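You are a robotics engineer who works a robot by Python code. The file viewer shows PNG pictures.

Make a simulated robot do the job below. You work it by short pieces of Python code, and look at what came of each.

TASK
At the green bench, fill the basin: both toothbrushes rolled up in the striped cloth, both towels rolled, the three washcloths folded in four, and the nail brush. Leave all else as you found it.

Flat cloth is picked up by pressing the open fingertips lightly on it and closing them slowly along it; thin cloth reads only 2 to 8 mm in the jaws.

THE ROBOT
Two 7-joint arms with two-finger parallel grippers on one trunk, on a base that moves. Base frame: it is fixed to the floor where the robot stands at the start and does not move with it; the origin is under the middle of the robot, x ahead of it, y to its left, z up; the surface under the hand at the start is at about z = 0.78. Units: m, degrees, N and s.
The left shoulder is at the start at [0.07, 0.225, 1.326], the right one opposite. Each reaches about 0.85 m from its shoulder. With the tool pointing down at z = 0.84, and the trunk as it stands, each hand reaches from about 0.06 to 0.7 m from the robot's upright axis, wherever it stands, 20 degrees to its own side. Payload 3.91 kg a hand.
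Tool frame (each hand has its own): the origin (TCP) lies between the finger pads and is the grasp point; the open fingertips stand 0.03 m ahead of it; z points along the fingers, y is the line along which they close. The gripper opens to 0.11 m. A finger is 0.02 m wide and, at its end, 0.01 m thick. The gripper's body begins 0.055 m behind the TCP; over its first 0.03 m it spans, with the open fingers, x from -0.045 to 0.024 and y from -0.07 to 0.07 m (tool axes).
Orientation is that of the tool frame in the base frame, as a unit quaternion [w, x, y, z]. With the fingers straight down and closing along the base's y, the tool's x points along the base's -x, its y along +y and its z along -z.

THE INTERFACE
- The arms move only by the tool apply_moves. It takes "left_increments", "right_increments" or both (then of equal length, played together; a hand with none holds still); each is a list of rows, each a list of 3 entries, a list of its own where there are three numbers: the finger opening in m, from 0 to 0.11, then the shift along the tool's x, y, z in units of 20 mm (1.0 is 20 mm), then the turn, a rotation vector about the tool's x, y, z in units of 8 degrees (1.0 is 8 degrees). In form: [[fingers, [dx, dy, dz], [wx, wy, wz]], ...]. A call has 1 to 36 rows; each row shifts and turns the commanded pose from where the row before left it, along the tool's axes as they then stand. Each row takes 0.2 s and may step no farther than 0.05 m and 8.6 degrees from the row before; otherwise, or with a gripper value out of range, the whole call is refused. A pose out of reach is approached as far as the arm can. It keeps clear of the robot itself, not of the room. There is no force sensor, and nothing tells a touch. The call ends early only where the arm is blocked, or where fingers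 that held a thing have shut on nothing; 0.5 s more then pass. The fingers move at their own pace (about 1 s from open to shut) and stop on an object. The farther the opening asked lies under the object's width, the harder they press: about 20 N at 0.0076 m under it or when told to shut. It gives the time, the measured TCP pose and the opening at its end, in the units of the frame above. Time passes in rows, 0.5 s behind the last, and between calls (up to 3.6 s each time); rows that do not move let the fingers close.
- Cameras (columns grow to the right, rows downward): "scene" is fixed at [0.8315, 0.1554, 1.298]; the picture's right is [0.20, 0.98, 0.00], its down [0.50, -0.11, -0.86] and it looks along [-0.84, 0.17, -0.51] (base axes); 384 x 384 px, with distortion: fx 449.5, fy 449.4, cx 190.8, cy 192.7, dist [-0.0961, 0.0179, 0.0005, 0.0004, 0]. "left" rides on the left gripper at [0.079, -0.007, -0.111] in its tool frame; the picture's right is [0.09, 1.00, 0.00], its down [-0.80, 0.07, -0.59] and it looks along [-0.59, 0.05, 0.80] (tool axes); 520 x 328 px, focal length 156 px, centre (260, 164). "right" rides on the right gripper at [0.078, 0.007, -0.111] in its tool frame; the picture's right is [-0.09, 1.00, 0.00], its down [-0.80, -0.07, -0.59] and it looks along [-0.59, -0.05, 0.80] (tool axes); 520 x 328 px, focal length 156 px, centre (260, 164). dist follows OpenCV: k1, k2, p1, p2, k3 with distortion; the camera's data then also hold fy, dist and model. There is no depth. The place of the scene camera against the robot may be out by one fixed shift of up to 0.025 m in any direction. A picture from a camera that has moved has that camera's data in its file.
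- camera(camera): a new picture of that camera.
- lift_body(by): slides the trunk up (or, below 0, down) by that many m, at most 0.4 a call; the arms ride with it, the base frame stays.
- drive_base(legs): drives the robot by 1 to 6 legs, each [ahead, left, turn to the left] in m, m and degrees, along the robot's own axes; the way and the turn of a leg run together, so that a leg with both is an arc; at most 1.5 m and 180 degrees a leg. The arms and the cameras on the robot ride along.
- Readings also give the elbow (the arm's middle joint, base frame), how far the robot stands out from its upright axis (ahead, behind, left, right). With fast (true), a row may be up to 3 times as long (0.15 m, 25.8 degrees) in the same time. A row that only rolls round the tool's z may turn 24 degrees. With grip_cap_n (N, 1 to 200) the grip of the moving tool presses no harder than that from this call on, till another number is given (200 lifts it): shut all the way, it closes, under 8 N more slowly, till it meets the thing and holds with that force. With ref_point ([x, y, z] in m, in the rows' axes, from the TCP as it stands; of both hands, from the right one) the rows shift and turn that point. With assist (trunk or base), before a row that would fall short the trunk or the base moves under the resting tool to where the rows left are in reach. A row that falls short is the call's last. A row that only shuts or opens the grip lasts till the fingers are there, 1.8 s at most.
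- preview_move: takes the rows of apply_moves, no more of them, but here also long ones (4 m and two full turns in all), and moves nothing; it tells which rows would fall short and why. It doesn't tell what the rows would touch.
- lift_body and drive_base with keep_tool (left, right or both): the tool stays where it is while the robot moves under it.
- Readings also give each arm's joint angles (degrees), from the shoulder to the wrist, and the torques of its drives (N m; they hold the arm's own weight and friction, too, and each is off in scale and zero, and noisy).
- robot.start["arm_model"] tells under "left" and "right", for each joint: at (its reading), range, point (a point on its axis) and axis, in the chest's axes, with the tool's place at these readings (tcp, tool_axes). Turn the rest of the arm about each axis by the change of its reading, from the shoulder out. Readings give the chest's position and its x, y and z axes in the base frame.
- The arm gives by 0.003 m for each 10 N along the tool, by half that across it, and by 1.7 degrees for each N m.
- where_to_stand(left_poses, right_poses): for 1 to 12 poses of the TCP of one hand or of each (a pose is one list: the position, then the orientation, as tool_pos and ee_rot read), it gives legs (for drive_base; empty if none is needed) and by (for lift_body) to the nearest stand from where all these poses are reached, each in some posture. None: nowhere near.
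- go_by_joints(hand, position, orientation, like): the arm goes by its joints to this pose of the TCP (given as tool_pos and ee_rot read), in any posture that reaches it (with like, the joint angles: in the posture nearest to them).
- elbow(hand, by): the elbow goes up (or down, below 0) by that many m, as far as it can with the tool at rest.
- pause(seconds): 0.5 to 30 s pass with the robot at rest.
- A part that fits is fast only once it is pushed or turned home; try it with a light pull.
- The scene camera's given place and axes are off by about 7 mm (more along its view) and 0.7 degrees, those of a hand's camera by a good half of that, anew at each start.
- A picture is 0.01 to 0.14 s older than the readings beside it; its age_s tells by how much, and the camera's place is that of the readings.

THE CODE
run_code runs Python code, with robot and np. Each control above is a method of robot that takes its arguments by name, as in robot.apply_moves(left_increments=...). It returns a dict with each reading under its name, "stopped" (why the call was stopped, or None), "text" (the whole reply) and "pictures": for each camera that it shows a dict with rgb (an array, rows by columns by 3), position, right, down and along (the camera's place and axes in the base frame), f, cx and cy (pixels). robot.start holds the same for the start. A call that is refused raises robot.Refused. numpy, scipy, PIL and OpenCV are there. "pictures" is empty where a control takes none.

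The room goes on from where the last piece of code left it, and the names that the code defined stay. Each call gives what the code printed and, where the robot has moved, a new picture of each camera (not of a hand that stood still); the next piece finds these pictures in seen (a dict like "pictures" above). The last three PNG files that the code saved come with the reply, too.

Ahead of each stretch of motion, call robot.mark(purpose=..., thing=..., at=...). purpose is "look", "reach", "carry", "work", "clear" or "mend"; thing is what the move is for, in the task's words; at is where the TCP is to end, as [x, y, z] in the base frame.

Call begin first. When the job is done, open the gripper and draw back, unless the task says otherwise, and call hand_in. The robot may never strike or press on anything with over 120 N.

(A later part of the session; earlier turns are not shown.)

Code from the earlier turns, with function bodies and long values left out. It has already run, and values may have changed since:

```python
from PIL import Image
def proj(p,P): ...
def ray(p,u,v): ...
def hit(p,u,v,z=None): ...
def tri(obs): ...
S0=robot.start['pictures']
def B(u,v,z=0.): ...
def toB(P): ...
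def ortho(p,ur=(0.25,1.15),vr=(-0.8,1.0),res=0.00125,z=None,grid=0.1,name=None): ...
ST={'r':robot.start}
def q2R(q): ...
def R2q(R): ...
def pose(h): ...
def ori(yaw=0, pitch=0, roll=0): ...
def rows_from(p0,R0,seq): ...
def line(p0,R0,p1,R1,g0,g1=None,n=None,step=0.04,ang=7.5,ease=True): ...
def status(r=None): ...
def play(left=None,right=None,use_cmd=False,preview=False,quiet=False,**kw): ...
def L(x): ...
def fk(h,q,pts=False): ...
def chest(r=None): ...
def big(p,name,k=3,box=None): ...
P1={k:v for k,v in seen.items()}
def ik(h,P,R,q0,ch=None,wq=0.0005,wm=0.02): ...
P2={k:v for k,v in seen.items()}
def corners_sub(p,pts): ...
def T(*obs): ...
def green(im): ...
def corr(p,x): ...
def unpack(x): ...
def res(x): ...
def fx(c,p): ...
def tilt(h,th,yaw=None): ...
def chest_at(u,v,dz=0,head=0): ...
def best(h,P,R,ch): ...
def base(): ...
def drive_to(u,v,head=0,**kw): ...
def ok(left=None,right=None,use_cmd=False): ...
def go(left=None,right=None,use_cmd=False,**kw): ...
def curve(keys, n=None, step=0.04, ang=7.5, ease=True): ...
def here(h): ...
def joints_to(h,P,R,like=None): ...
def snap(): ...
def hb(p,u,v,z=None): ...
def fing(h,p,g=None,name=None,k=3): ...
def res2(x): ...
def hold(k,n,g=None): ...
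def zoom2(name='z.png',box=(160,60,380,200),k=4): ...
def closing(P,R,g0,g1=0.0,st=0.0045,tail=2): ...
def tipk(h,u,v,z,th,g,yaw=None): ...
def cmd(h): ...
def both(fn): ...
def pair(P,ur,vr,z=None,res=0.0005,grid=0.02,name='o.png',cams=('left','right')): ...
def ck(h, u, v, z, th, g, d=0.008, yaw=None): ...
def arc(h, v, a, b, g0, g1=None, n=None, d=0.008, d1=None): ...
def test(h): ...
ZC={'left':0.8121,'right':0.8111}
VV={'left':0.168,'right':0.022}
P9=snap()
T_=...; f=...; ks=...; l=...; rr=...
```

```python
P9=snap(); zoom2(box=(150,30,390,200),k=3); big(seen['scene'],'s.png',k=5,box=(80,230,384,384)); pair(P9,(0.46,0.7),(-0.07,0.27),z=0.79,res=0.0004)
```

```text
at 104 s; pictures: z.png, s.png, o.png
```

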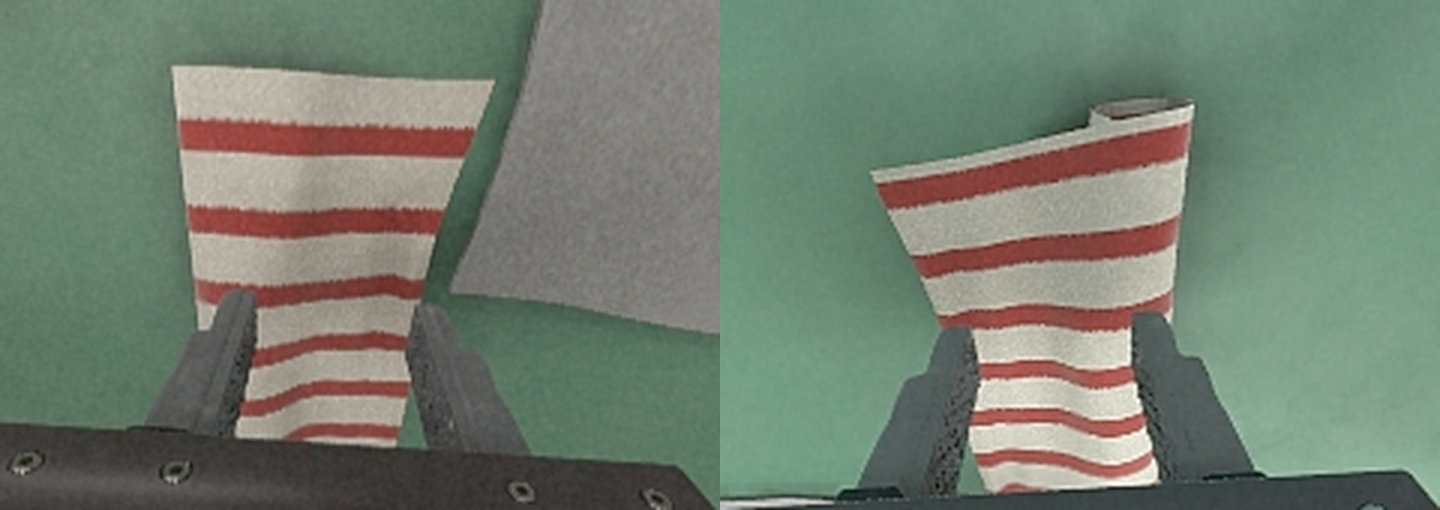

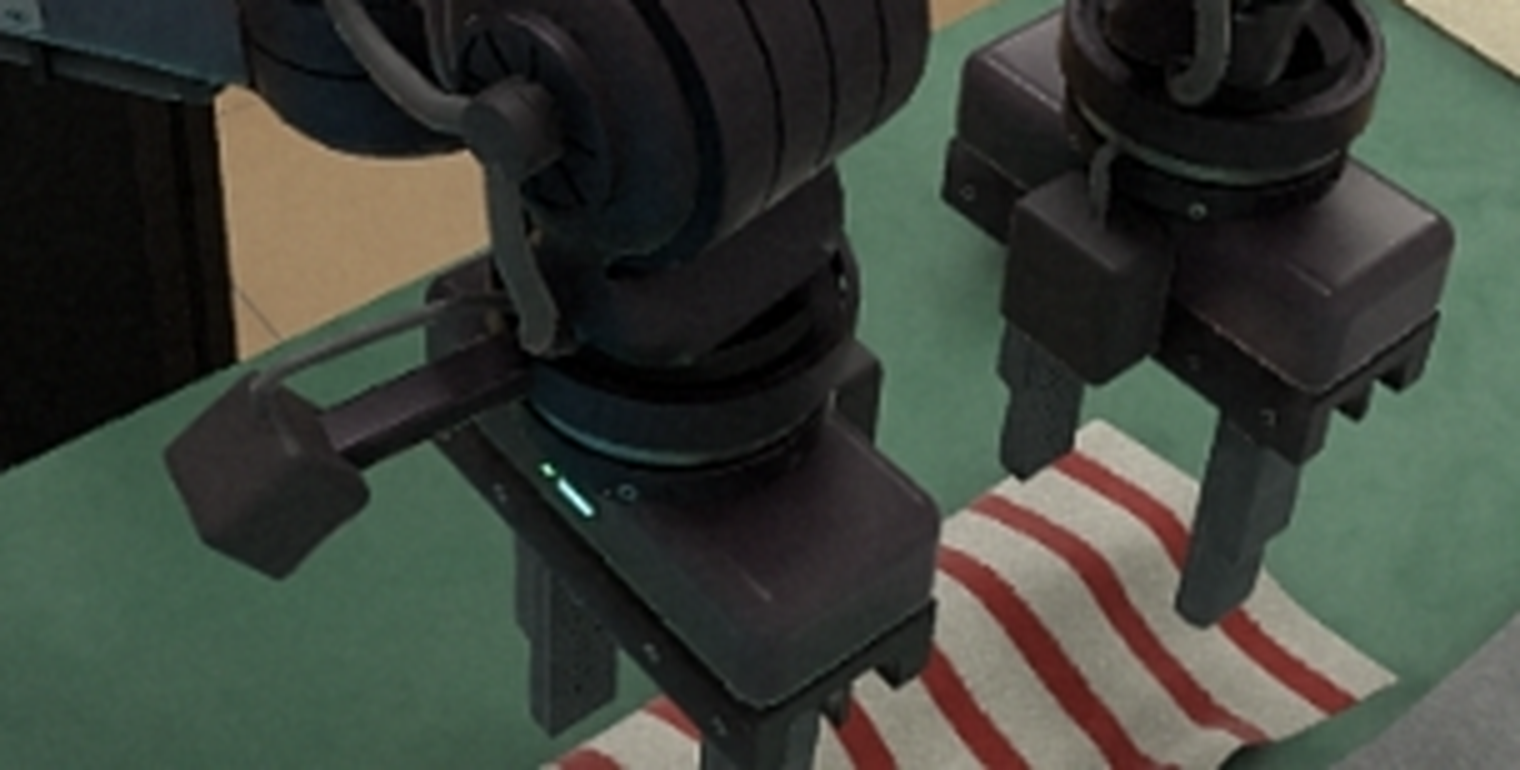

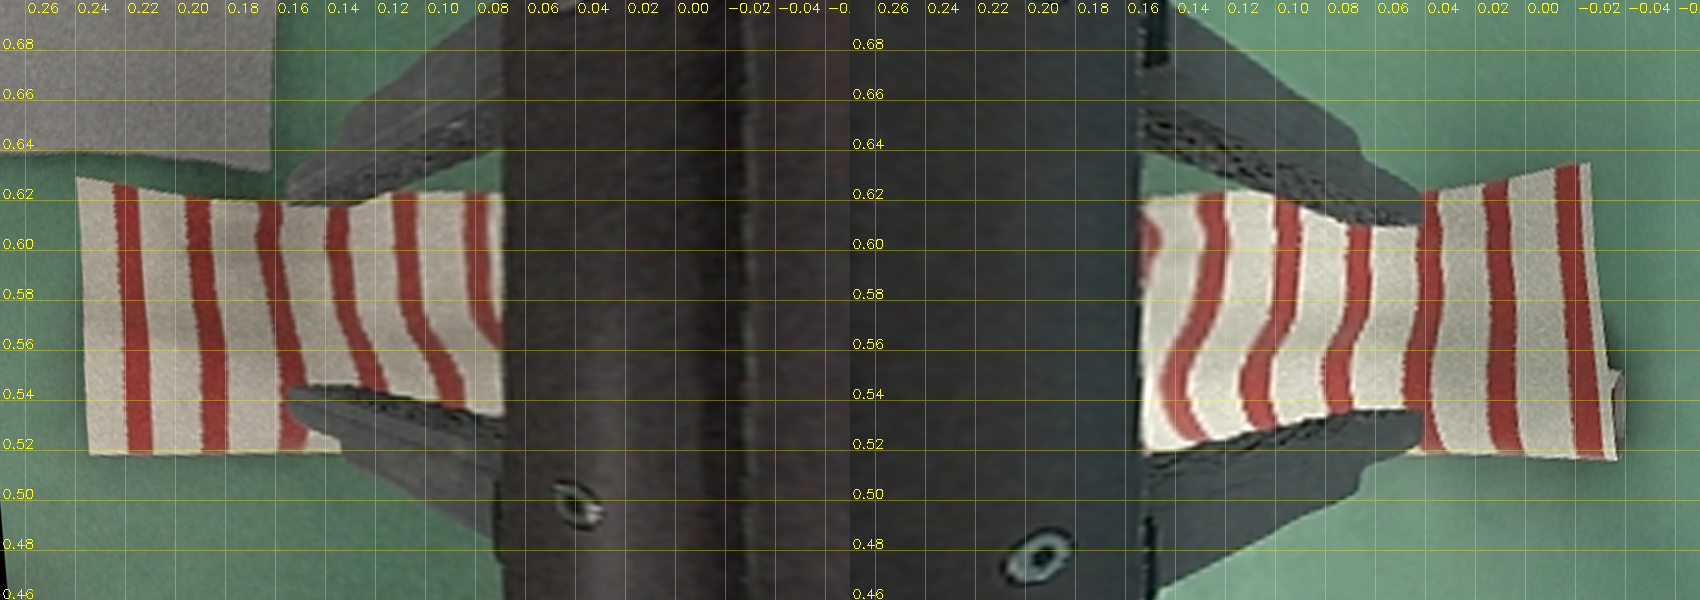

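```python
a=fx('right',S0['right']); b=fx('right',P1['right']); c2=fx('right',P2['right'])
print('wall foot',hb(a,310/3,125/3,0),hb(a,530/3,368/3,0),hb(a,0,108/3,0),hb(b,238/3,0,0),hb(b,368/3,245/3,0))
print('leg foot',hb(a,575/3,343/3,0),hb(b,436/3,243/3,0))
import json
def loadpic(n,c):
    d=json.load(open(f'pics/{n:03d}_{c}.json')); d={k:(np.array(v) if isinstance(v,list) else v) for k,v in d.items()}; d['rgb']=np.array(Image.open(f'pics/{n:03d}_{c}.png').convert('RGB')); return d
print(json.load(open('pics/022_right.json')))
ims=[ortho(p,(0.3,0.8),(-0.72,-0.08),res=0.001,z=0.87,grid=0.05) for p in (a,b,c2,fx('left',P1['left']))]
Image.fromarray(np.vstack([np.hstack(ims[:2]),np.hstack(ims[2:])])).save('o.png')
```

```text
wall foot [-0.1522 -0.7784  0.    ] [ 0.3705 -0.7854  0.    ] [-0.4423 -1.2374  0.    ] [ 0.0224 -0.7815  0.    ] [ 0.3764 -0.7906  0.    ]
leg foot [ 0.3794 -0.648   0.    ] [ 0.386  -0.6483  0.    ]
{'position': [0.484, 0.2533, 1.1531], 'right': [-0.3406, 0.9391, 0.0453], 'down': [0.3585, 0.0852, 0.9296], 'along': [0.8692, 0.3328, -0.3657], 'f': 155.7, 'cx': 260.0, 'cy': 164.0, 'age_s': 0.109}
at 104 s; pictures: o.png
```

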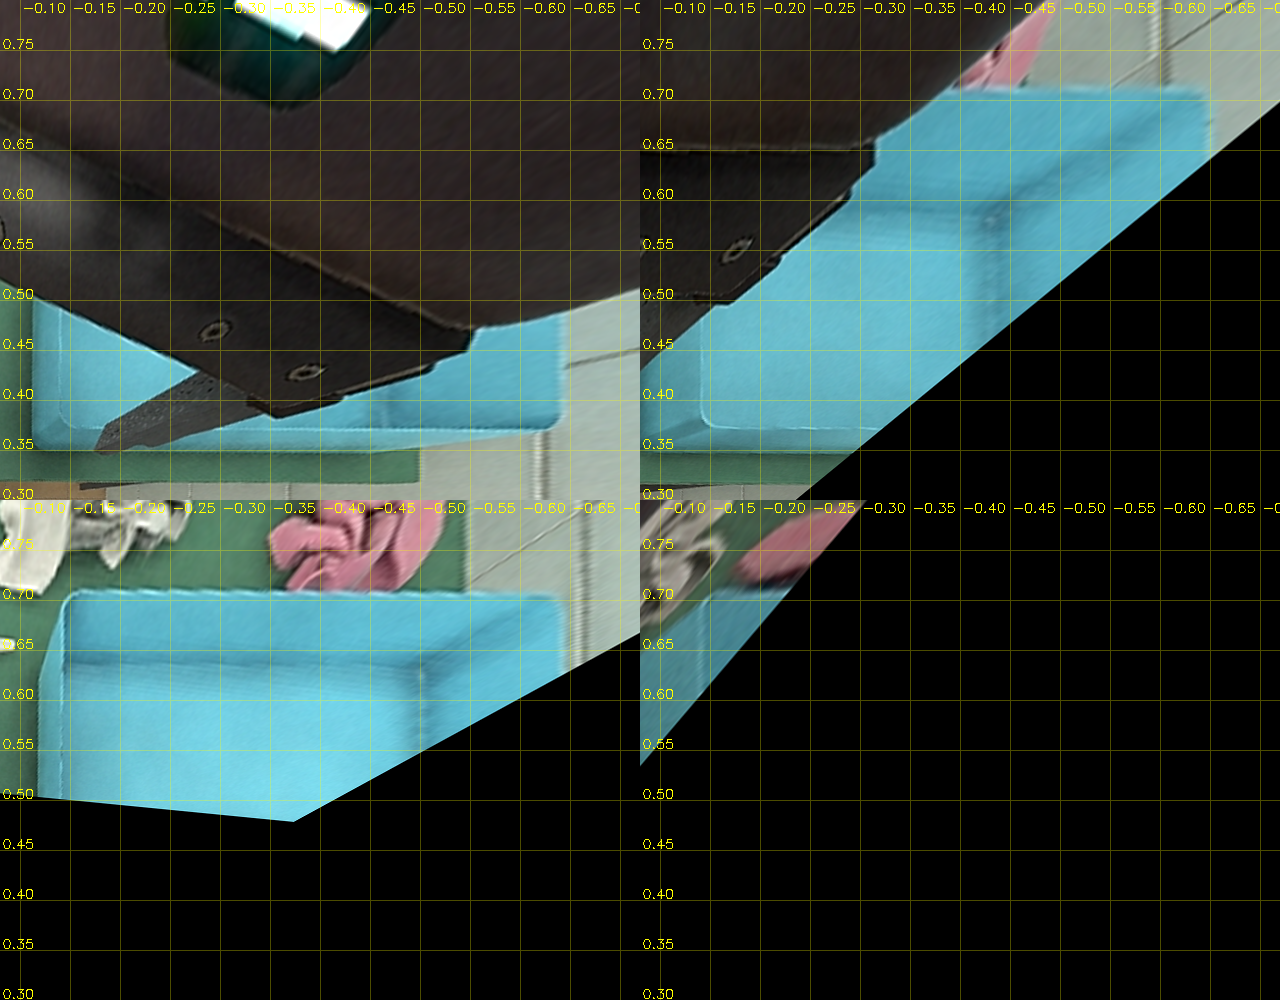

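```python
robot.mark(purpose='reach',thing='ends of the striped roll',at=L(B(0.542,0.217,0.814)))
VV={'left':0.217,'right':-0.021}
def f(h,u):
    s=curve([here(h),(B(u,VV[h],0.848),tilt(h,0),0.062),(B(u,VV[h],ZC[h]+0.002),tilt(h,0),0.062)],n=8)
    return s
r=go(f('left',0.541),f('right',0.537))
```

```text
left uvz [0.5403 0.2165 0.8139] z-axis [ 0. -0. -1.] y-axis [ 1. -0.  0.] w 0.0621 j [70.3, 34.0, -113.5, 95.7, -56.5, -19.6, 59.8]
right uvz [ 0.5363 -0.0211  0.8138] z-axis [ 0.  0. -1.] y-axis [-1.  0. -0.] w 0.0624 j [-6.0, 3.3, -28.8, 96.9, 29.6, -89.8, -90.8]
t 105.8 base uv [0.152 0.08 ] head -0.4 chest z 1.3249 stopped None
at 106 s; pictures: scene, right, left
```

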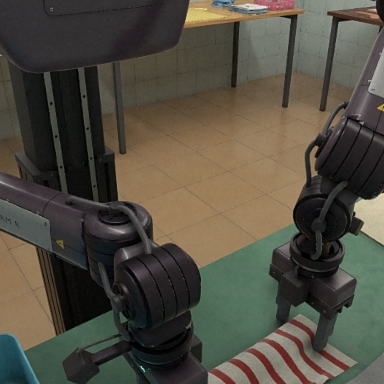

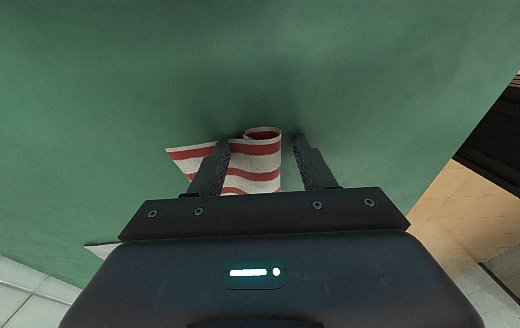

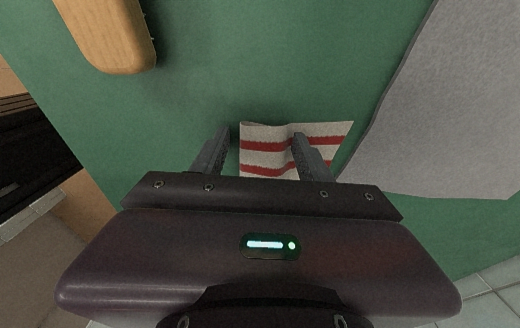

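```python
zoom2(box=(170,80,350,200),k=5)
```

```text
at 106 s; pictures: z.png
```

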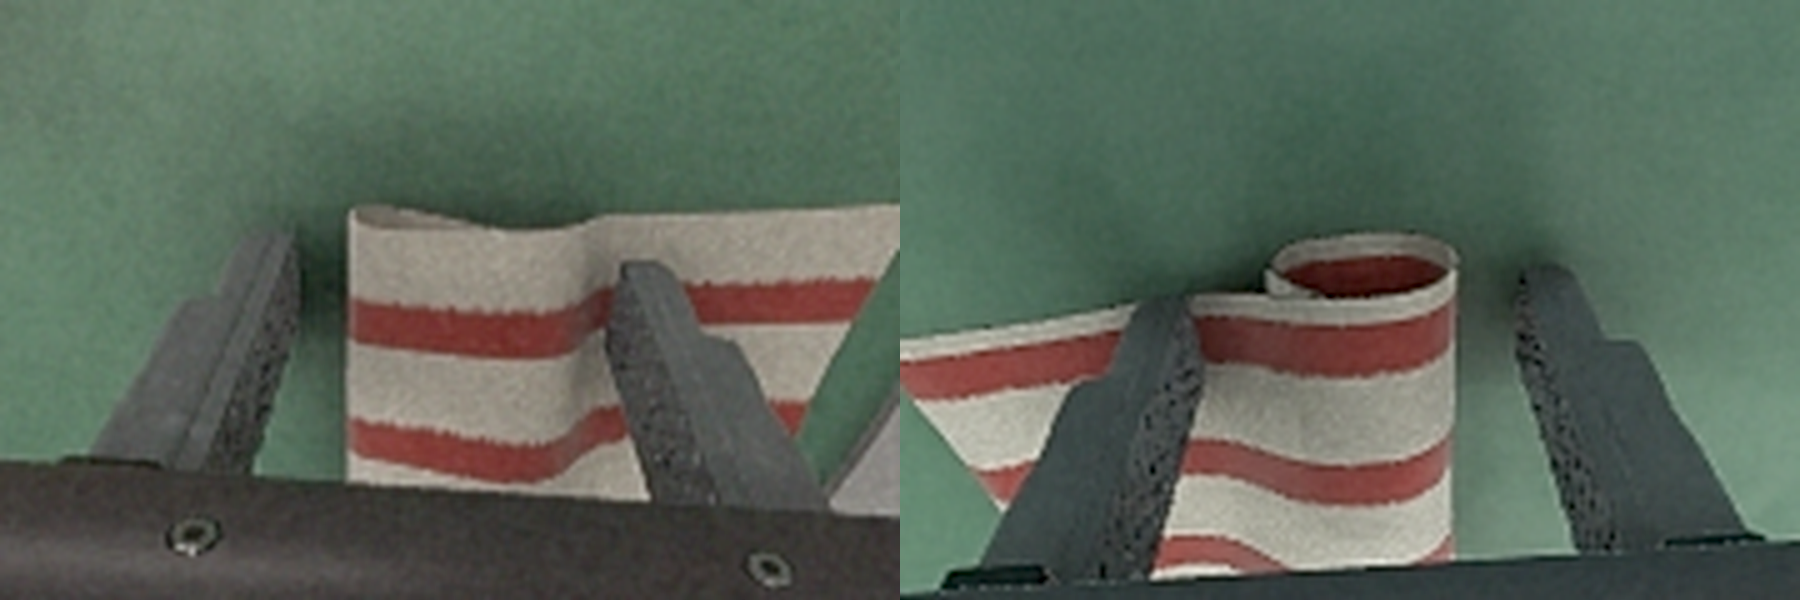

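```python
l=closing(*cmd('left'),st=0.008,tail=2); rr=closing(*cmd('right'),st=0.008,tail=2)
r=go(l,rr,use_cmd=True,grip_cap_n=14)
if min(r['left_width'],r['right_width'])>0.002:
    robot.mark(purpose='carry',thing='striped roll with the toothbrushes to the basin',at=L(B(0.6,-0.21,0.83)))
    r=go(curve([cmd('left'),(B(0.541,0.217,0.90),tilt('left',0),0)],n=7),curve([cmd('right'),(B(0.539,-0.021,0.90),tilt('right',0),0)],n=7),use_cmd=True)
```

```text
left uvz [0.5413 0.217  0.8142] z-axis [ 0. -0. -1.] y-axis [1. 0. 0.] w 0.0043 j [70.2, 34.1, -113.2, 95.6, -56.5, -19.4, 59.5]
right uvz [ 0.5365 -0.0213  0.8143] z-axis [-0. -0. -1.] y-axis [-1.  0.  0.] w 0.0032 j [-5.8, 3.5, -29.0, 96.9, 29.5, -90.0, -90.4]
t 116.5 base uv [0.152 0.08 ] head -0.4 chest z 1.3249 stopped None
left uvz [0.5409 0.2167 0.8997] z-axis [-0. -0. -1.] y-axis [ 1.  0. -0.] w 0.0043 j [79.1, 38.9, -108.9, 108.0, -67.5, -15.9, 67.8]
right uvz [ 0.5383 -0.0211  0.9005] z-axis [-0. -0. -1.] y-axis [-1.  0.  0.] w 0.0032 j [-1.3, 9.8, -33.6, 109.7, 29.1, -104.9, -84.3]
t 118.4 base uv [0.152 0.08 ] head -0.4 chest z 1.3251 stopped None
at 119 s; pictures: scene, right, left
```

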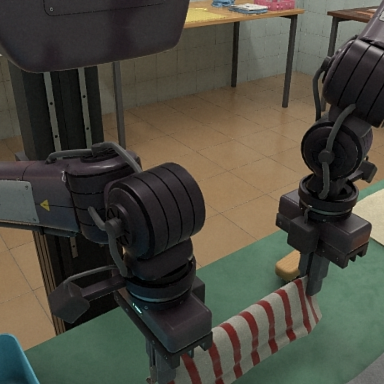

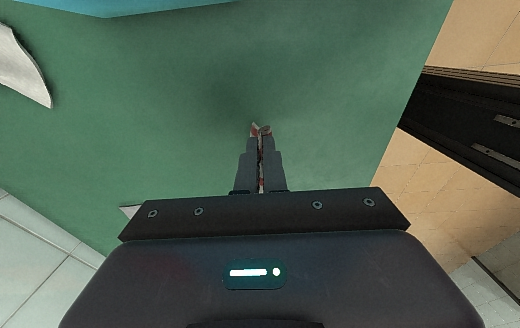

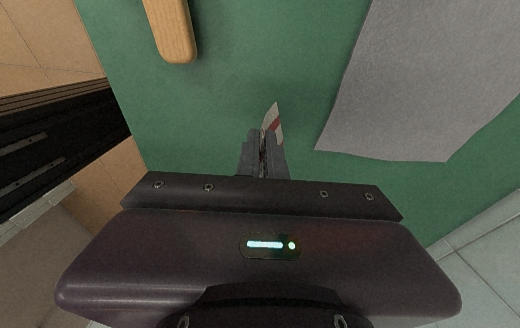

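```python
zoom2(box=(170,80,350,200),k=5); big(seen['scene'],'s.png',k=5,box=(80,230,384,384))
```

```text
at 119 s; pictures: z.png, s.png
```

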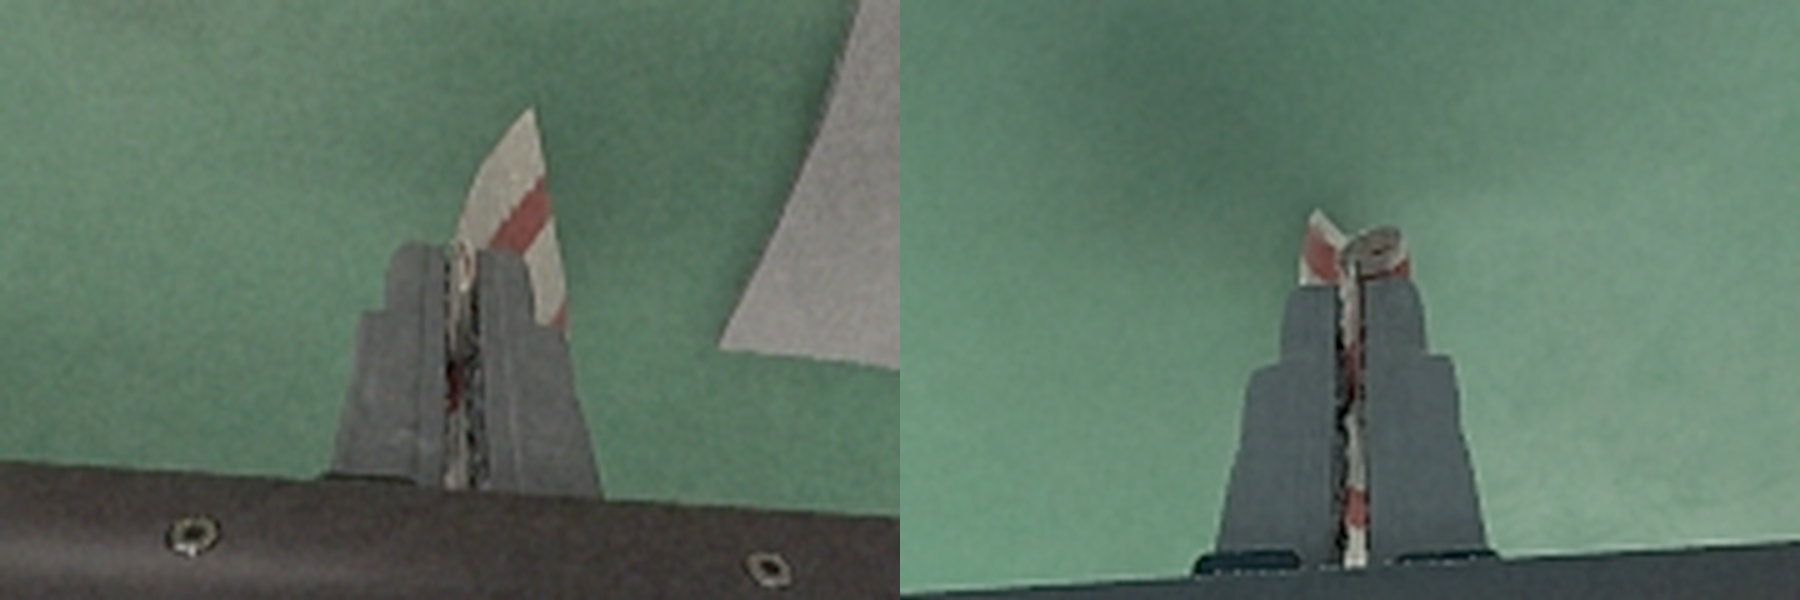

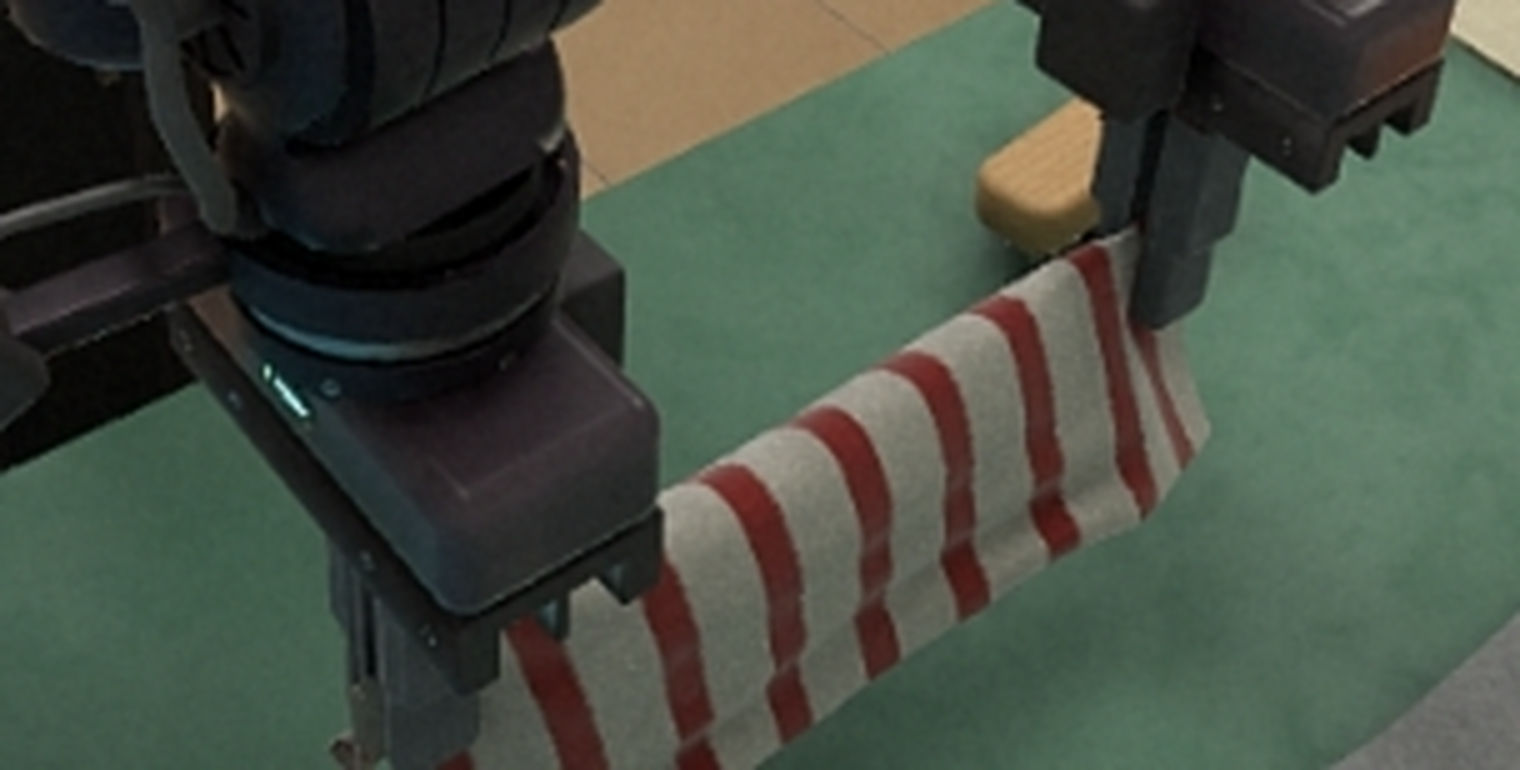

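```python
qL=ST['r']['left_joint angles']; qR=ST['r']['right_joint angles']
for bu,bv,dz in ((0.16,-0.18,0),(0.22,-0.18,0),(0.16,-0.25,0),(0.16,-0.18,0.07)):
    print(bu,bv,dz)
    for h,v,q in (('left',-0.265,qL),('right',-0.503,qR)):
        s=''
        for u,z,t in ((0.55,0.945,10),(0.62,0.80,0),(0.61,0.80,50)):
            P,R,_=tipk(h,u,v,z,t,0); q,e,a,m=ik(h,P,R,q,chest_at(bu,bv,dz)); s+=f' m{m:.0f} e{e:.3f} {q.round(0).astype(int).tolist()}'
        print('  ',h,s)
```

```text
0.16 -0.18 0
   left  m16 e0.000 [98, -7, -114, 95, -66, -4, 102] m12 e0.000 [64, -11, -100, 45, -69, -14, 56] m25 e0.000 [53, 2, -118, 78, -7, -75, 35]
   right  m9 e0.000 [-11, 2, 12, 126, 21, -106, -121] m23 e0.000 [7, 1, 22, 85, -40, -92, -72] m36 e0.000 [-30, 23, 1, 102, -5, -21, -65]
0.22 -0.18 0
   left  m13 e0.000 [99, -10, -114, 104, -67, -7, 113] m17 e0.000 [67, -6, -107, 64, -67, -15, 71] m23 e0.000 [52, 0, -121, 84, -17, -83, 48]
   right  m9 e0.000 [-23, 2, 11, 135, 33, -105, -130] m21 e0.000 [-7, -2, 18, 99, -6, -92, -102] m26 e0.000 [-40, 12, 11, 108, -11, -17, -75]
0.16 -0.25 0
   left  m21 e0.000 [100, 5, -117, 107, -63, -8, 100] m19 e0.000 [70, 2, -108, 63, -65, -10, 62] m22 e0.000 [60, 10, -125, 89, -11, -75, 46]
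   right  m10 e0.000 [-14, 7, -2, 128, 20, -105, -106] m23 e0.000 [2, 0, 6, 90, -8, -92, -88] m38 e0.000 [-28, 25, -14, 104, 9, -25, -67]
0.16 -0.18 0.07
   left  m17 e0.000 [82, -6, -113, 86, -67, -16, 93] m10 e0.000 [35, -13, -47, 36, -42, -63, -5] m20 e0.000 [22, -3, -96, 54, 46, -50, -31]
   right  m19 e0.000 [-13, -4, 14, 117, 21, -94, -126] m35 e0.000 [9, 14, 9, 69, -49, -74, -54] m45 e0.000 [-21, 34, -19, 86, 8, -12, -54]
at 119 s; pictures: none, as the robot has not moved
```

```python
def two(keys,vl,vr,g=0,n=None,start=cmd,**kw):
    # keys: (u,dv,z,tilt) of the fingertips
    return [curve([start(h)]+[tipk(h,u,v+dv,z,t,g) for u,dv,z,t in keys],n=n,**kw) for h,v in (('left',vl),('right',vr))]
r=go(*two([(0.54,-0.01,0.92,8),(0.54,-0.06,0.95,14)],0.217,-0.021,n=6),use_cmd=True)
r=drive_to(0.185,-0.19)
pl,pr=toB(pose('left')[0]),toB(pose('right')[0]); print(pl,pr,pl[1]-pr[1])
l,rr=two([(0.565,0,0.945,12)],-0.265,-0.503,start=here,n=8)
r=go(l,rr)
```

```text
left uvz [0.5316 0.1564 0.9794] z-axis [ 0.24 -0.   -0.97] y-axis [0.97 0.   0.24] w 0.0043 j [92.6, 28.6, -111.2, 122.5, -72.3, -22.8, 92.7]
right uvz [ 0.5316 -0.0807  0.9801] z-axis [ 0.24 -0.01 -0.97] y-axis [-0.97 -0.   -0.24] w 0.0032 j [-7.1, 22.4, -30.0, 130.6, 32.6, -103.0, -86.2]
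t 120.5 base uv [0.152 0.08 ] head -0.4 chest z 1.3245 stopped None
left uvz [ 0.5665 -0.0919  0.9793] z-axis [ 0.24  0.   -0.97] y-axis [0.97 0.02 0.24] w 0.0043 j [92.6, 28.7, -111.2, 122.5, -72.3, -22.8, 92.6]
right uvz [ 0.5705 -0.3296  0.9801] z-axis [ 0.25  0.   -0.97] y-axis [-0.97 -0.02 -0.25] w 0.0032 j [-7.7, 22.0, -29.6, 130.7, 32.9, -102.6, -86.9]
t 138.5 base uv [ 0.188 -0.178] head 0.8 chest z 1.3245 stopped None
[ 0.56649765 -0.09189704  0.9793    ] [ 0.57050252 -0.32955638  0.9801    ] 0.2376593381295738
left uvz [ 0.5589 -0.2667  0.9741] z-axis [ 0.21 -0.   -0.98] y-axis [0.98 0.   0.21] w 0.0043 j [92.6, -6.2, -109.2, 97.5, -72.8, -11.9, 103.1]
right uvz [ 0.5587 -0.5032  0.9736] z-axis [ 0.21  0.   -0.98] y-axis [-0.98 -0.   -0.21] w 0.0032 j [-16.0, 6.1, 8.8, 129.2, 38.6, -105.2, -132.2]
t 141.2 base uv [ 0.188 -0.178] head 0.8 chest z 1.3247 stopped None
at 141 s; pictures: scene, right, left
```

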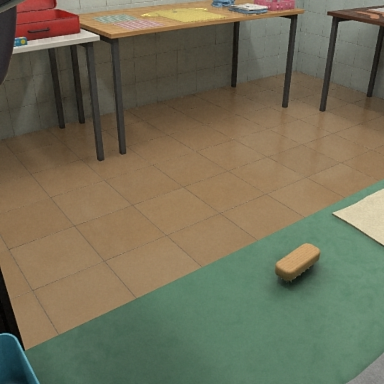

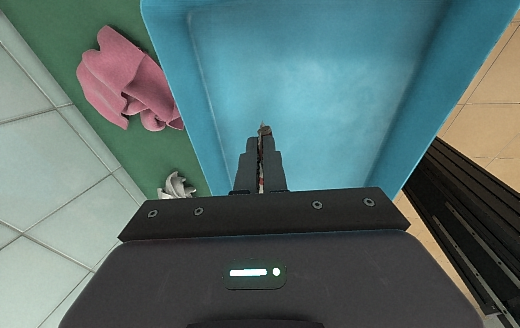

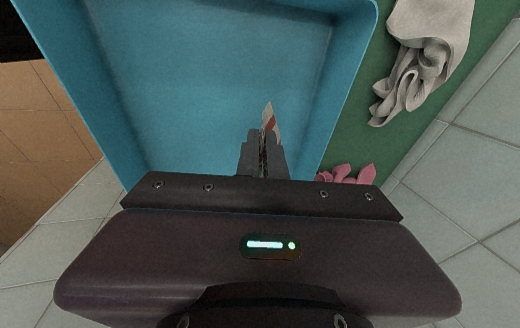

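```python
VV={'left':-0.2655,'right':-0.503}
def f(h):
    s=curve([cmd(h)]+[tipk(h,u,VV[h],z,t,0) for u,z,t in [(0.515,0.885,6),(0.512,0.853,2),(0.55,0.828,0),(0.59,0.81,0),(0.622,0.797,4)]],n=18)
    s+=arc(h,VV[h],(0.621,0.809,4),(0.614,0.809,50),0,d=0.012,n=8)
    return s
r=go(f('left'),f('right'),use_cmd=True)
```

```text
PREVIEW: right hand would fall short: row 20 (row 20: the arm would meet the robot's body; short by 0.002 m and 3.0 degrees; another posture of the arm reaches the last pose; with assist the robot looks for a place from which the rows are in reach)
Traceback (most recent call last):
  File "code57", line 7, in <module>
    r=go(f('left'),f('right'),use_cmd=True)
  File "code15", line 21, in go
    if not ok(left,right,use_cmd): raise Exception('not in reach')
                                   ^^^^^^^^^^^^^^^^^^^^^^^^^^^^^^^
Exception: not in reach
at 142 s; pictures: scene
```

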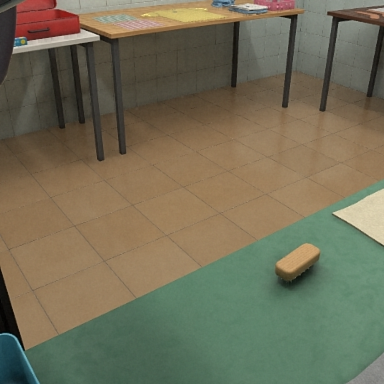

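```python
zoom2(box=(170,80,350,200),k=5)
```

```text
at 142 s; pictures: z.png
```

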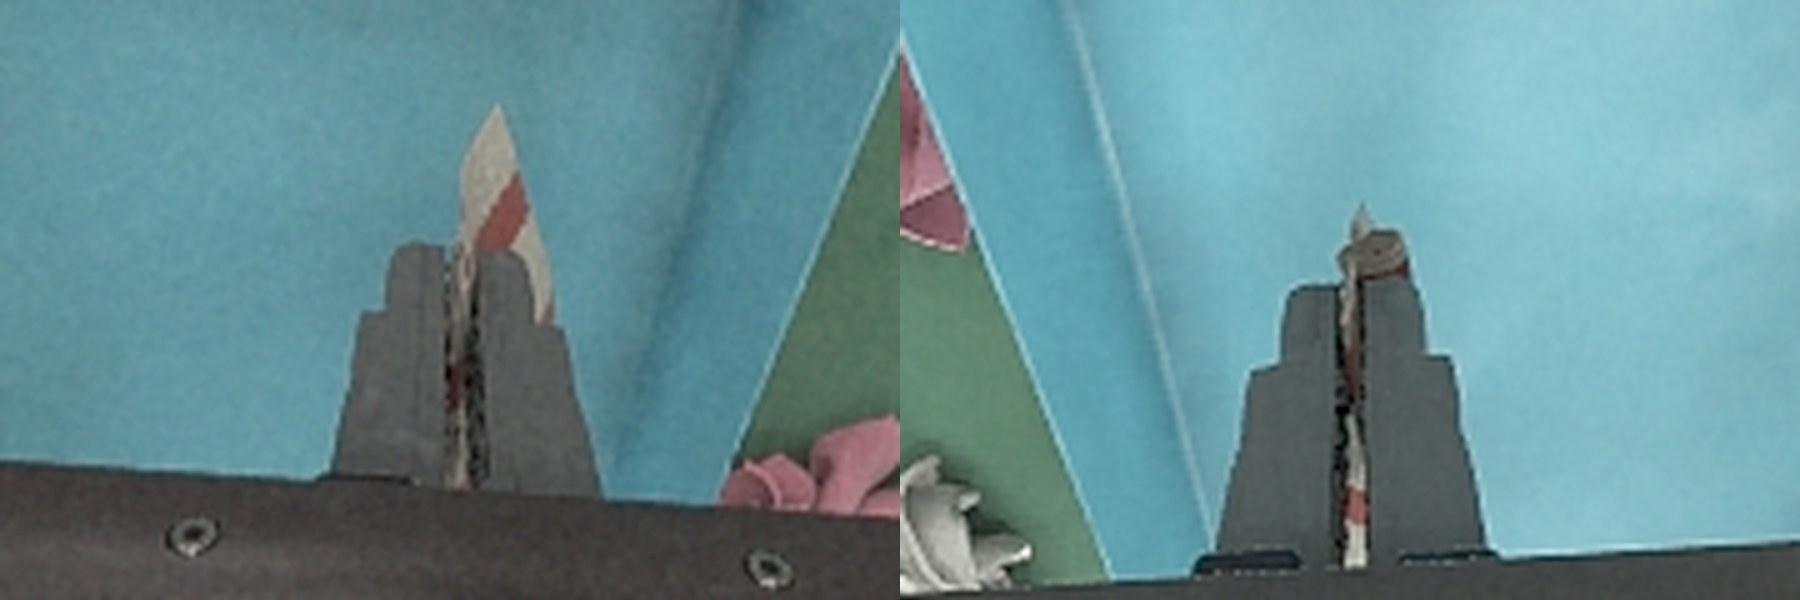

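```python
l,rr=f('left')[:18],f('right')[:18]
r=go(l,rr,use_cmd=True)
```

```text
left uvz [ 0.6209 -0.2653  0.8262] z-axis [ 0.07 -0.   -1.  ] y-axis [ 1.   -0.    0.07] w 0.0043 j [73.6, -10.7, -118.2, 62.4, -59.4, -7.3, 75.5]
right uvz [ 0.62   -0.5023  0.8262] z-axis [ 0.07  0.   -1.  ] y-axis [-1.    0.   -0.07] w 0.0032 j [-2.5, -2.5, 11.7, 95.5, 32.3, -87.9, -133.6]
t 146.5 base uv [ 0.188 -0.178] head 0.8 chest z 1.324 stopped None
at 147 s; pictures: scene, right, left
```

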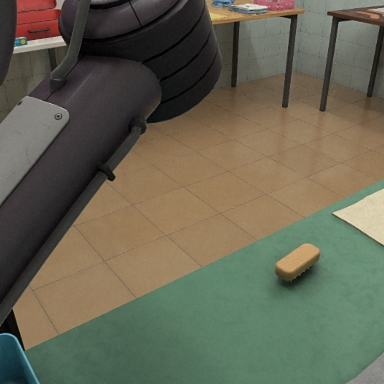

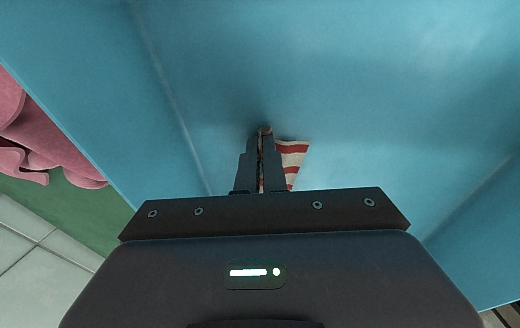

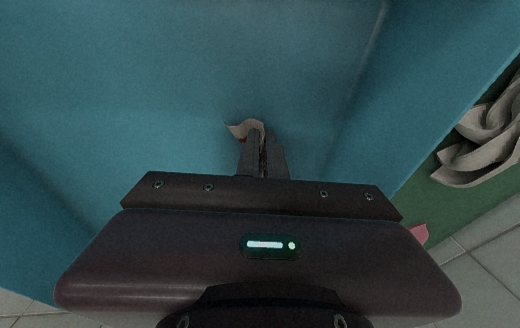

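```python
zoom2(box=(170,80,350,200),k=5)
```

```text
at 147 s; pictures: z.png
```

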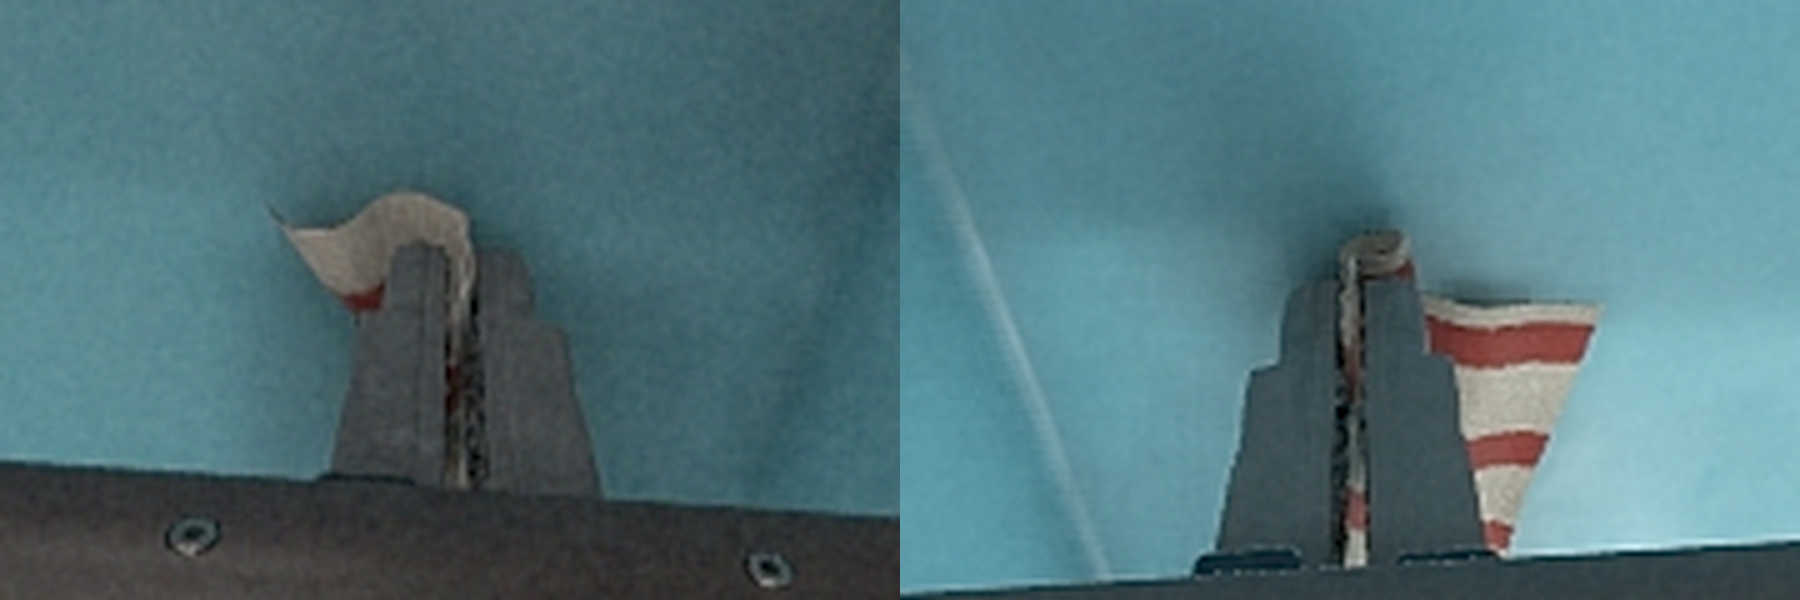

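```python
def f(h,n,u1,z1,T): return arc(h,VV[h],(0.621,0.809,4),(u1,z1,T),0,d=0.012,n=n)
for a in ((9,0.612,0.809,55),(12,0.612,0.809,55),(9,0.60,0.809,55),(9,0.63,0.809,55)):
    print(a,ok(f('left',*a),f('right',*a),True))
print(ST['r']['right_elbow'],toB(np.array(ST['r']['right_elbow'])))
```

```text
(9, 0.612, 0.809, 55) True
(12, 0.612, 0.809, 55) True
(9, 0.6, 0.809, 55) True
(9, 0.63, 0.809, 55) True
[0.408, -0.247, 1.024] [ 0.26883497 -0.39395528  1.024     ]
at 147 s; pictures: scene
```

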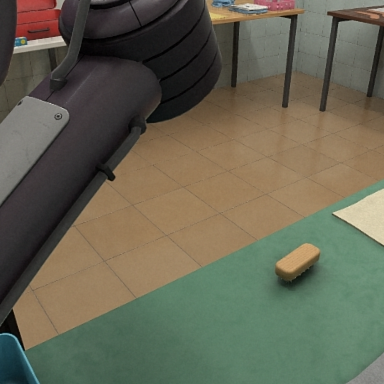

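```python
robot.mark(purpose='work',thing='roll the striped roll onto its seam',at=L(B(0.6,-0.2655,0.82)))
l,rr=f('left',9,0.614,0.808,52),f('right',9,0.614,0.808,52)
r=go(l,rr,use_cmd=True)
robot.mark(purpose='clear',thing='striped roll',at=L(B(0.55,-0.29,0.93)))
def f2(h,dv):
    s=[ck(h,0.614,VV[h],0.809+0.002*i,52,0.024,0.012) for i in range(3)]
    s+=hold(s[-1],1)
    s+=curve([s[-1],tipk(h,0.59,VV[h],0.826,48,0.026),tipk(h,0.575,VV[h]+dv*0.4,0.86,30,0.04),tipk(h,0.58,VV[h]+dv,0.92,10,0.06)],n=10)
    return s
r=go(f2('left',0.0),f2('right',0.0),use_cmd=True,grip_cap_n=200)
```

```text
left uvz [ 0.6005 -0.2653  0.8188] z-axis [ 0.79  0.   -0.62] y-axis [0.62 0.   0.79] w 0.0043 j [60.1, -10.7, -125.8, 74.5, -47.5, -72.8, 82.0]
right uvz [ 0.6002 -0.5032  0.8188] z-axis [ 0.79  0.   -0.62] y-axis [-0.62 -0.   -0.79] w 0.0032 j [-30.0, -1.8, 21.5, 103.0, -22.1, -20.1, -86.7]
t 150.1 base uv [ 0.188 -0.178] head 0.8 chest z 1.325 stopped None
left uvz [ 0.5752 -0.2658  0.949 ] z-axis [ 0.17  0.   -0.99] y-axis [ 0.99 -0.    0.17] w 0.0602 j [10.7, -5.1, -48.2, 99.3, -12.2, -103.8, -30.5]
right uvz [ 0.5751 -0.5033  0.949 ] z-axis [ 0.17  0.01 -0.98] y-axis [-0.98  0.   -0.17] w 0.0602 j [5.5, 66.1, -16.2, 118.1, -83.1, -30.7, 29.5]
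t 156.9 base uv [ 0.188 -0.178] head 0.8 chest z 1.3238 stopped None
at 157 s; pictures: scene, right, left
```

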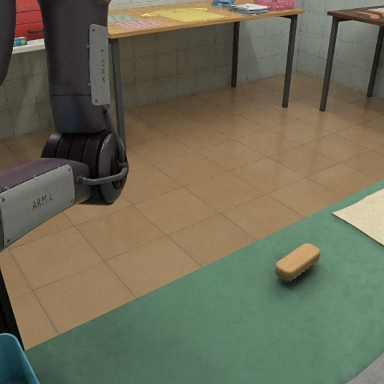

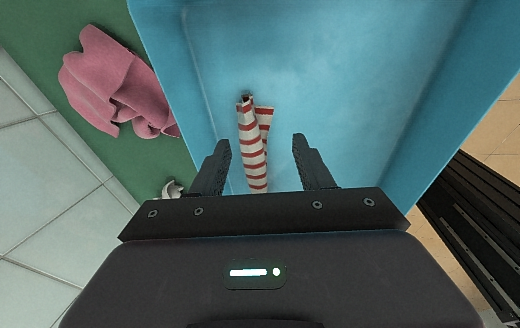

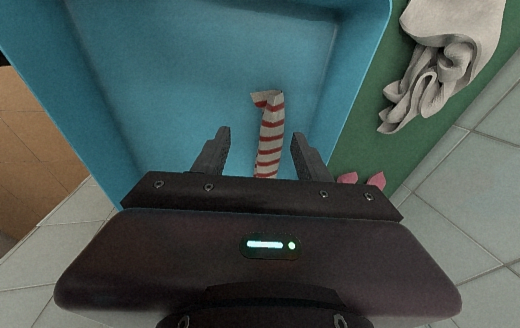

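```python
P10=snap(); zoom2(box=(190,60,330,200),k=6); pair(P10,(0.5,0.72),(-0.56,-0.22),z=0.795,res=0.0004)
```

```text
at 157 s; pictures: z.png, o.png
```

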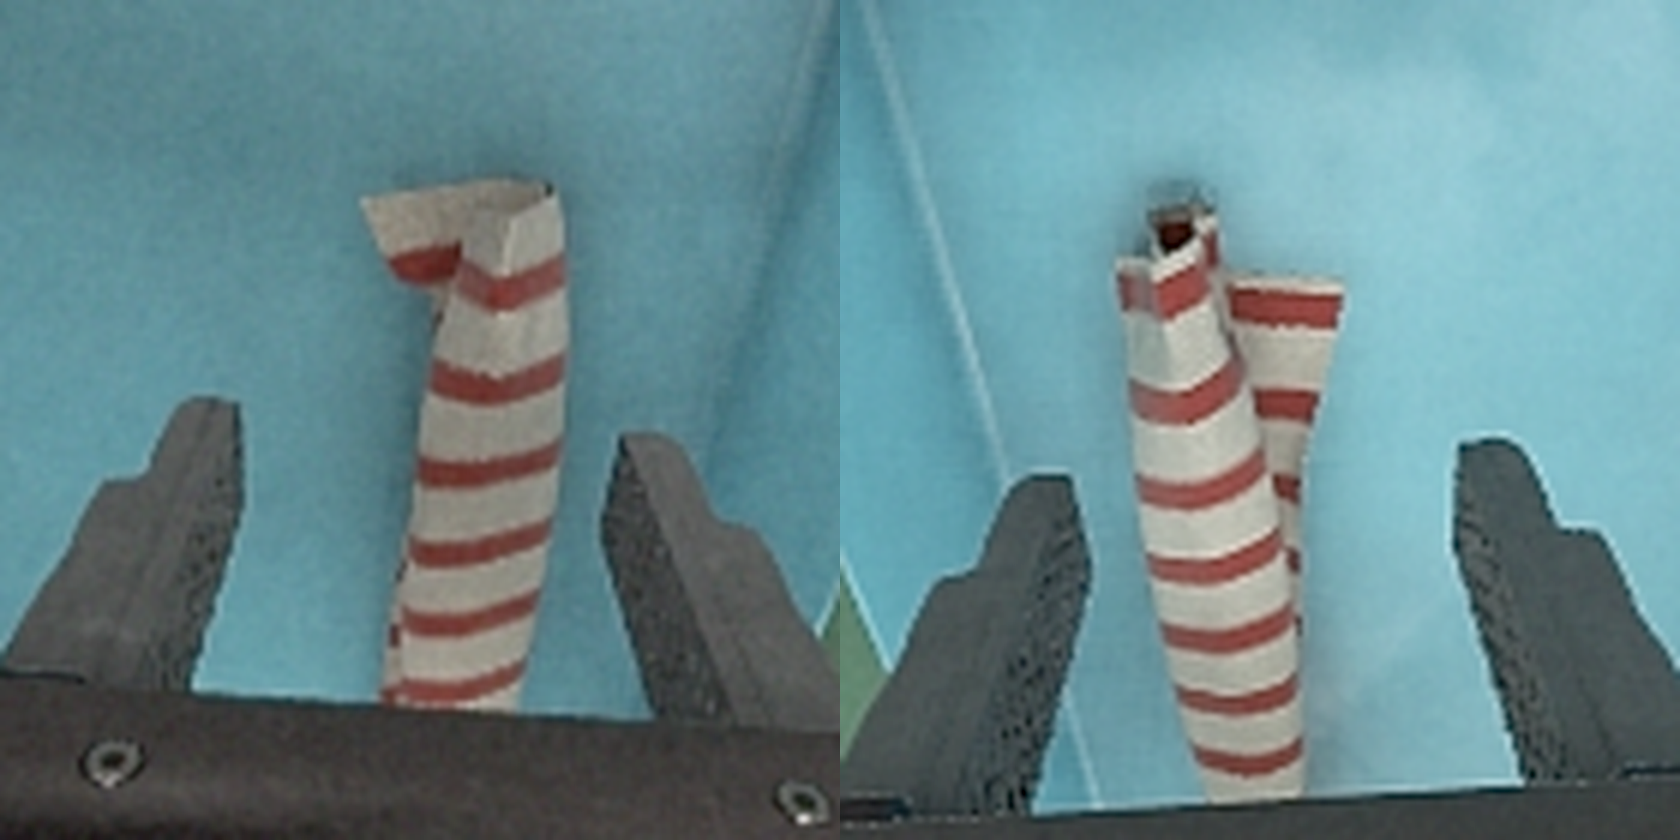

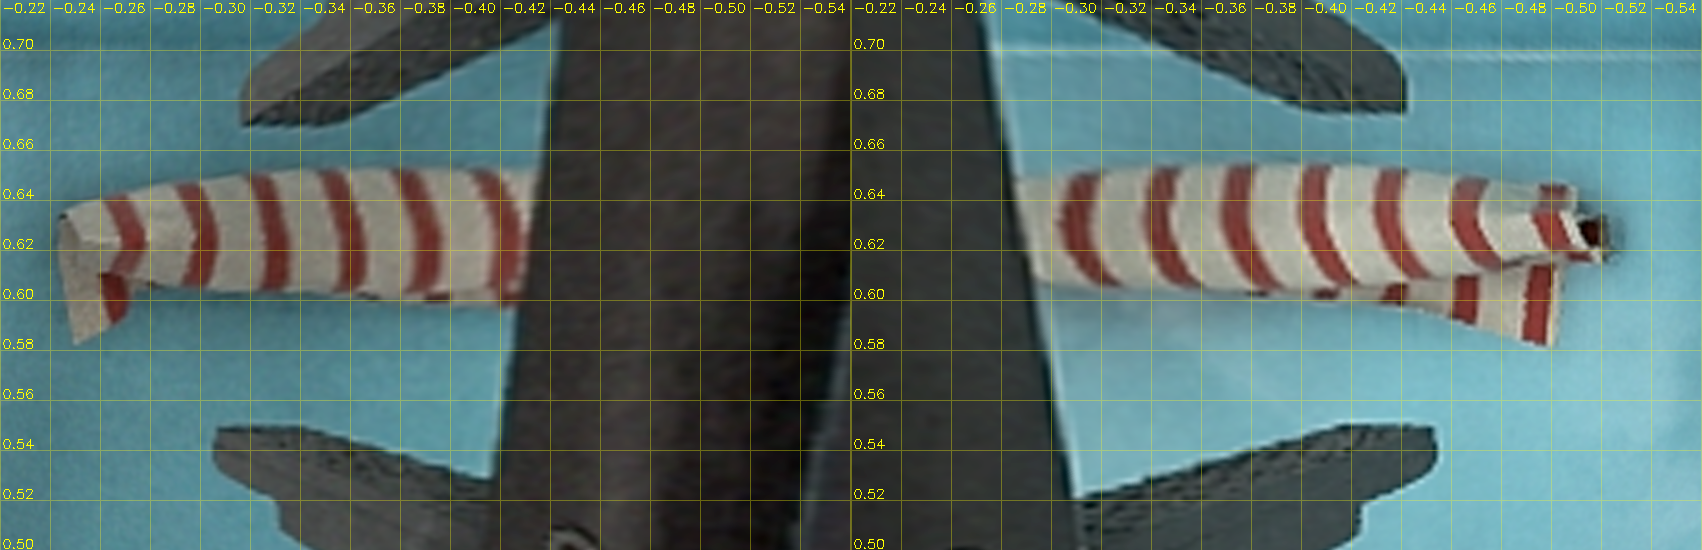

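```python
robot.mark(purpose='reach',thing='far edge of the grey washcloth',at=L(B(0.86,0.365,0.815)))
print(ST['r']['stands out'])
r=drive_to(0.275,0.26)
VV={'left':0.362,'right':0.19}
def f(h): return curve([here(h),tipk(h,0.80,VV[h],0.89,6,0.04),tipk(h,0.855,VV[h],0.845,0,0.04)],n=12)
l,rr=f('left'),f('right')
r=go(l,rr)
```

```text
[0.43, 0.26, 0.28, 0.58]
left uvz [0.6653 0.1674 0.9494] z-axis [ 0.17  0.   -0.98] y-axis [ 0.98 -0.02  0.17] w 0.0602 j [10.8, -5.0, -48.3, 99.3, -12.2, -103.7, -30.4]
right uvz [ 0.6614 -0.0696  0.9489] z-axis [ 0.17  0.   -0.98] y-axis [-0.98  0.02 -0.17] w 0.0602 j [6.1, 65.6, -16.5, 117.8, -83.5, -31.1, 29.4]
t 160.1 base uv [0.276 0.258] head -0.6 chest z 1.3239 stopped None
left uvz [0.8561 0.3621 0.8743] z-axis [ 0. -0. -1.] y-axis [ 1. -0.  0.] w 0.0402 j [26.6, -5.6, -9.0, 66.3, -16.3, -93.3, -62.8]
right uvz [0.8561 0.1914 0.8747] z-axis [-0. -0. -1.] y-axis [-1.  0.  0.] w 0.0405 j [75.4, 4.6, -103.6, 45.1, -69.2, -0.3, 41.8]
t 163.4 base uv [0.276 0.258] head -0.6 chest z 1.3235 stopped None
at 163 s; pictures: scene, right, left
```

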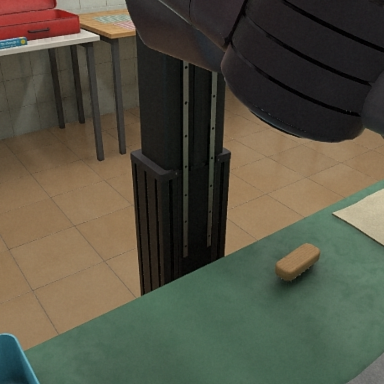

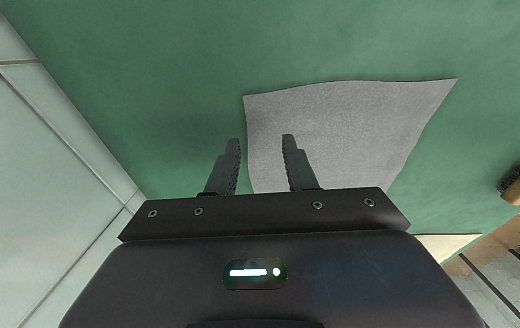

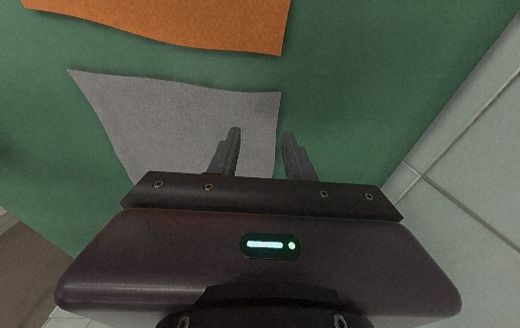

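```python
P=snap(); pair(P,(0.6,0.92),(0.12,0.44),z=0.784,res=0.0004)
print(hb(P['right'],243,96,0.784),hb(P['right'],457,78,0.784),hb(P['left'],281,92,0.784),hb(P['left'],67,69,0.784))
print('back wall',hb(P['right'],60,85,0.78),hb(P['right'],140,190,0.78))
```

```text
[0.8744 0.1582 0.784 ] [0.6331 0.1613 0.784 ] [0.8772 0.3948 0.784 ] [0.6364 0.3986 0.784 ]
back wall [1.09   0.1271 0.78  ] [1.0934 0.3056 0.78  ]
at 163 s; pictures: o.png
```

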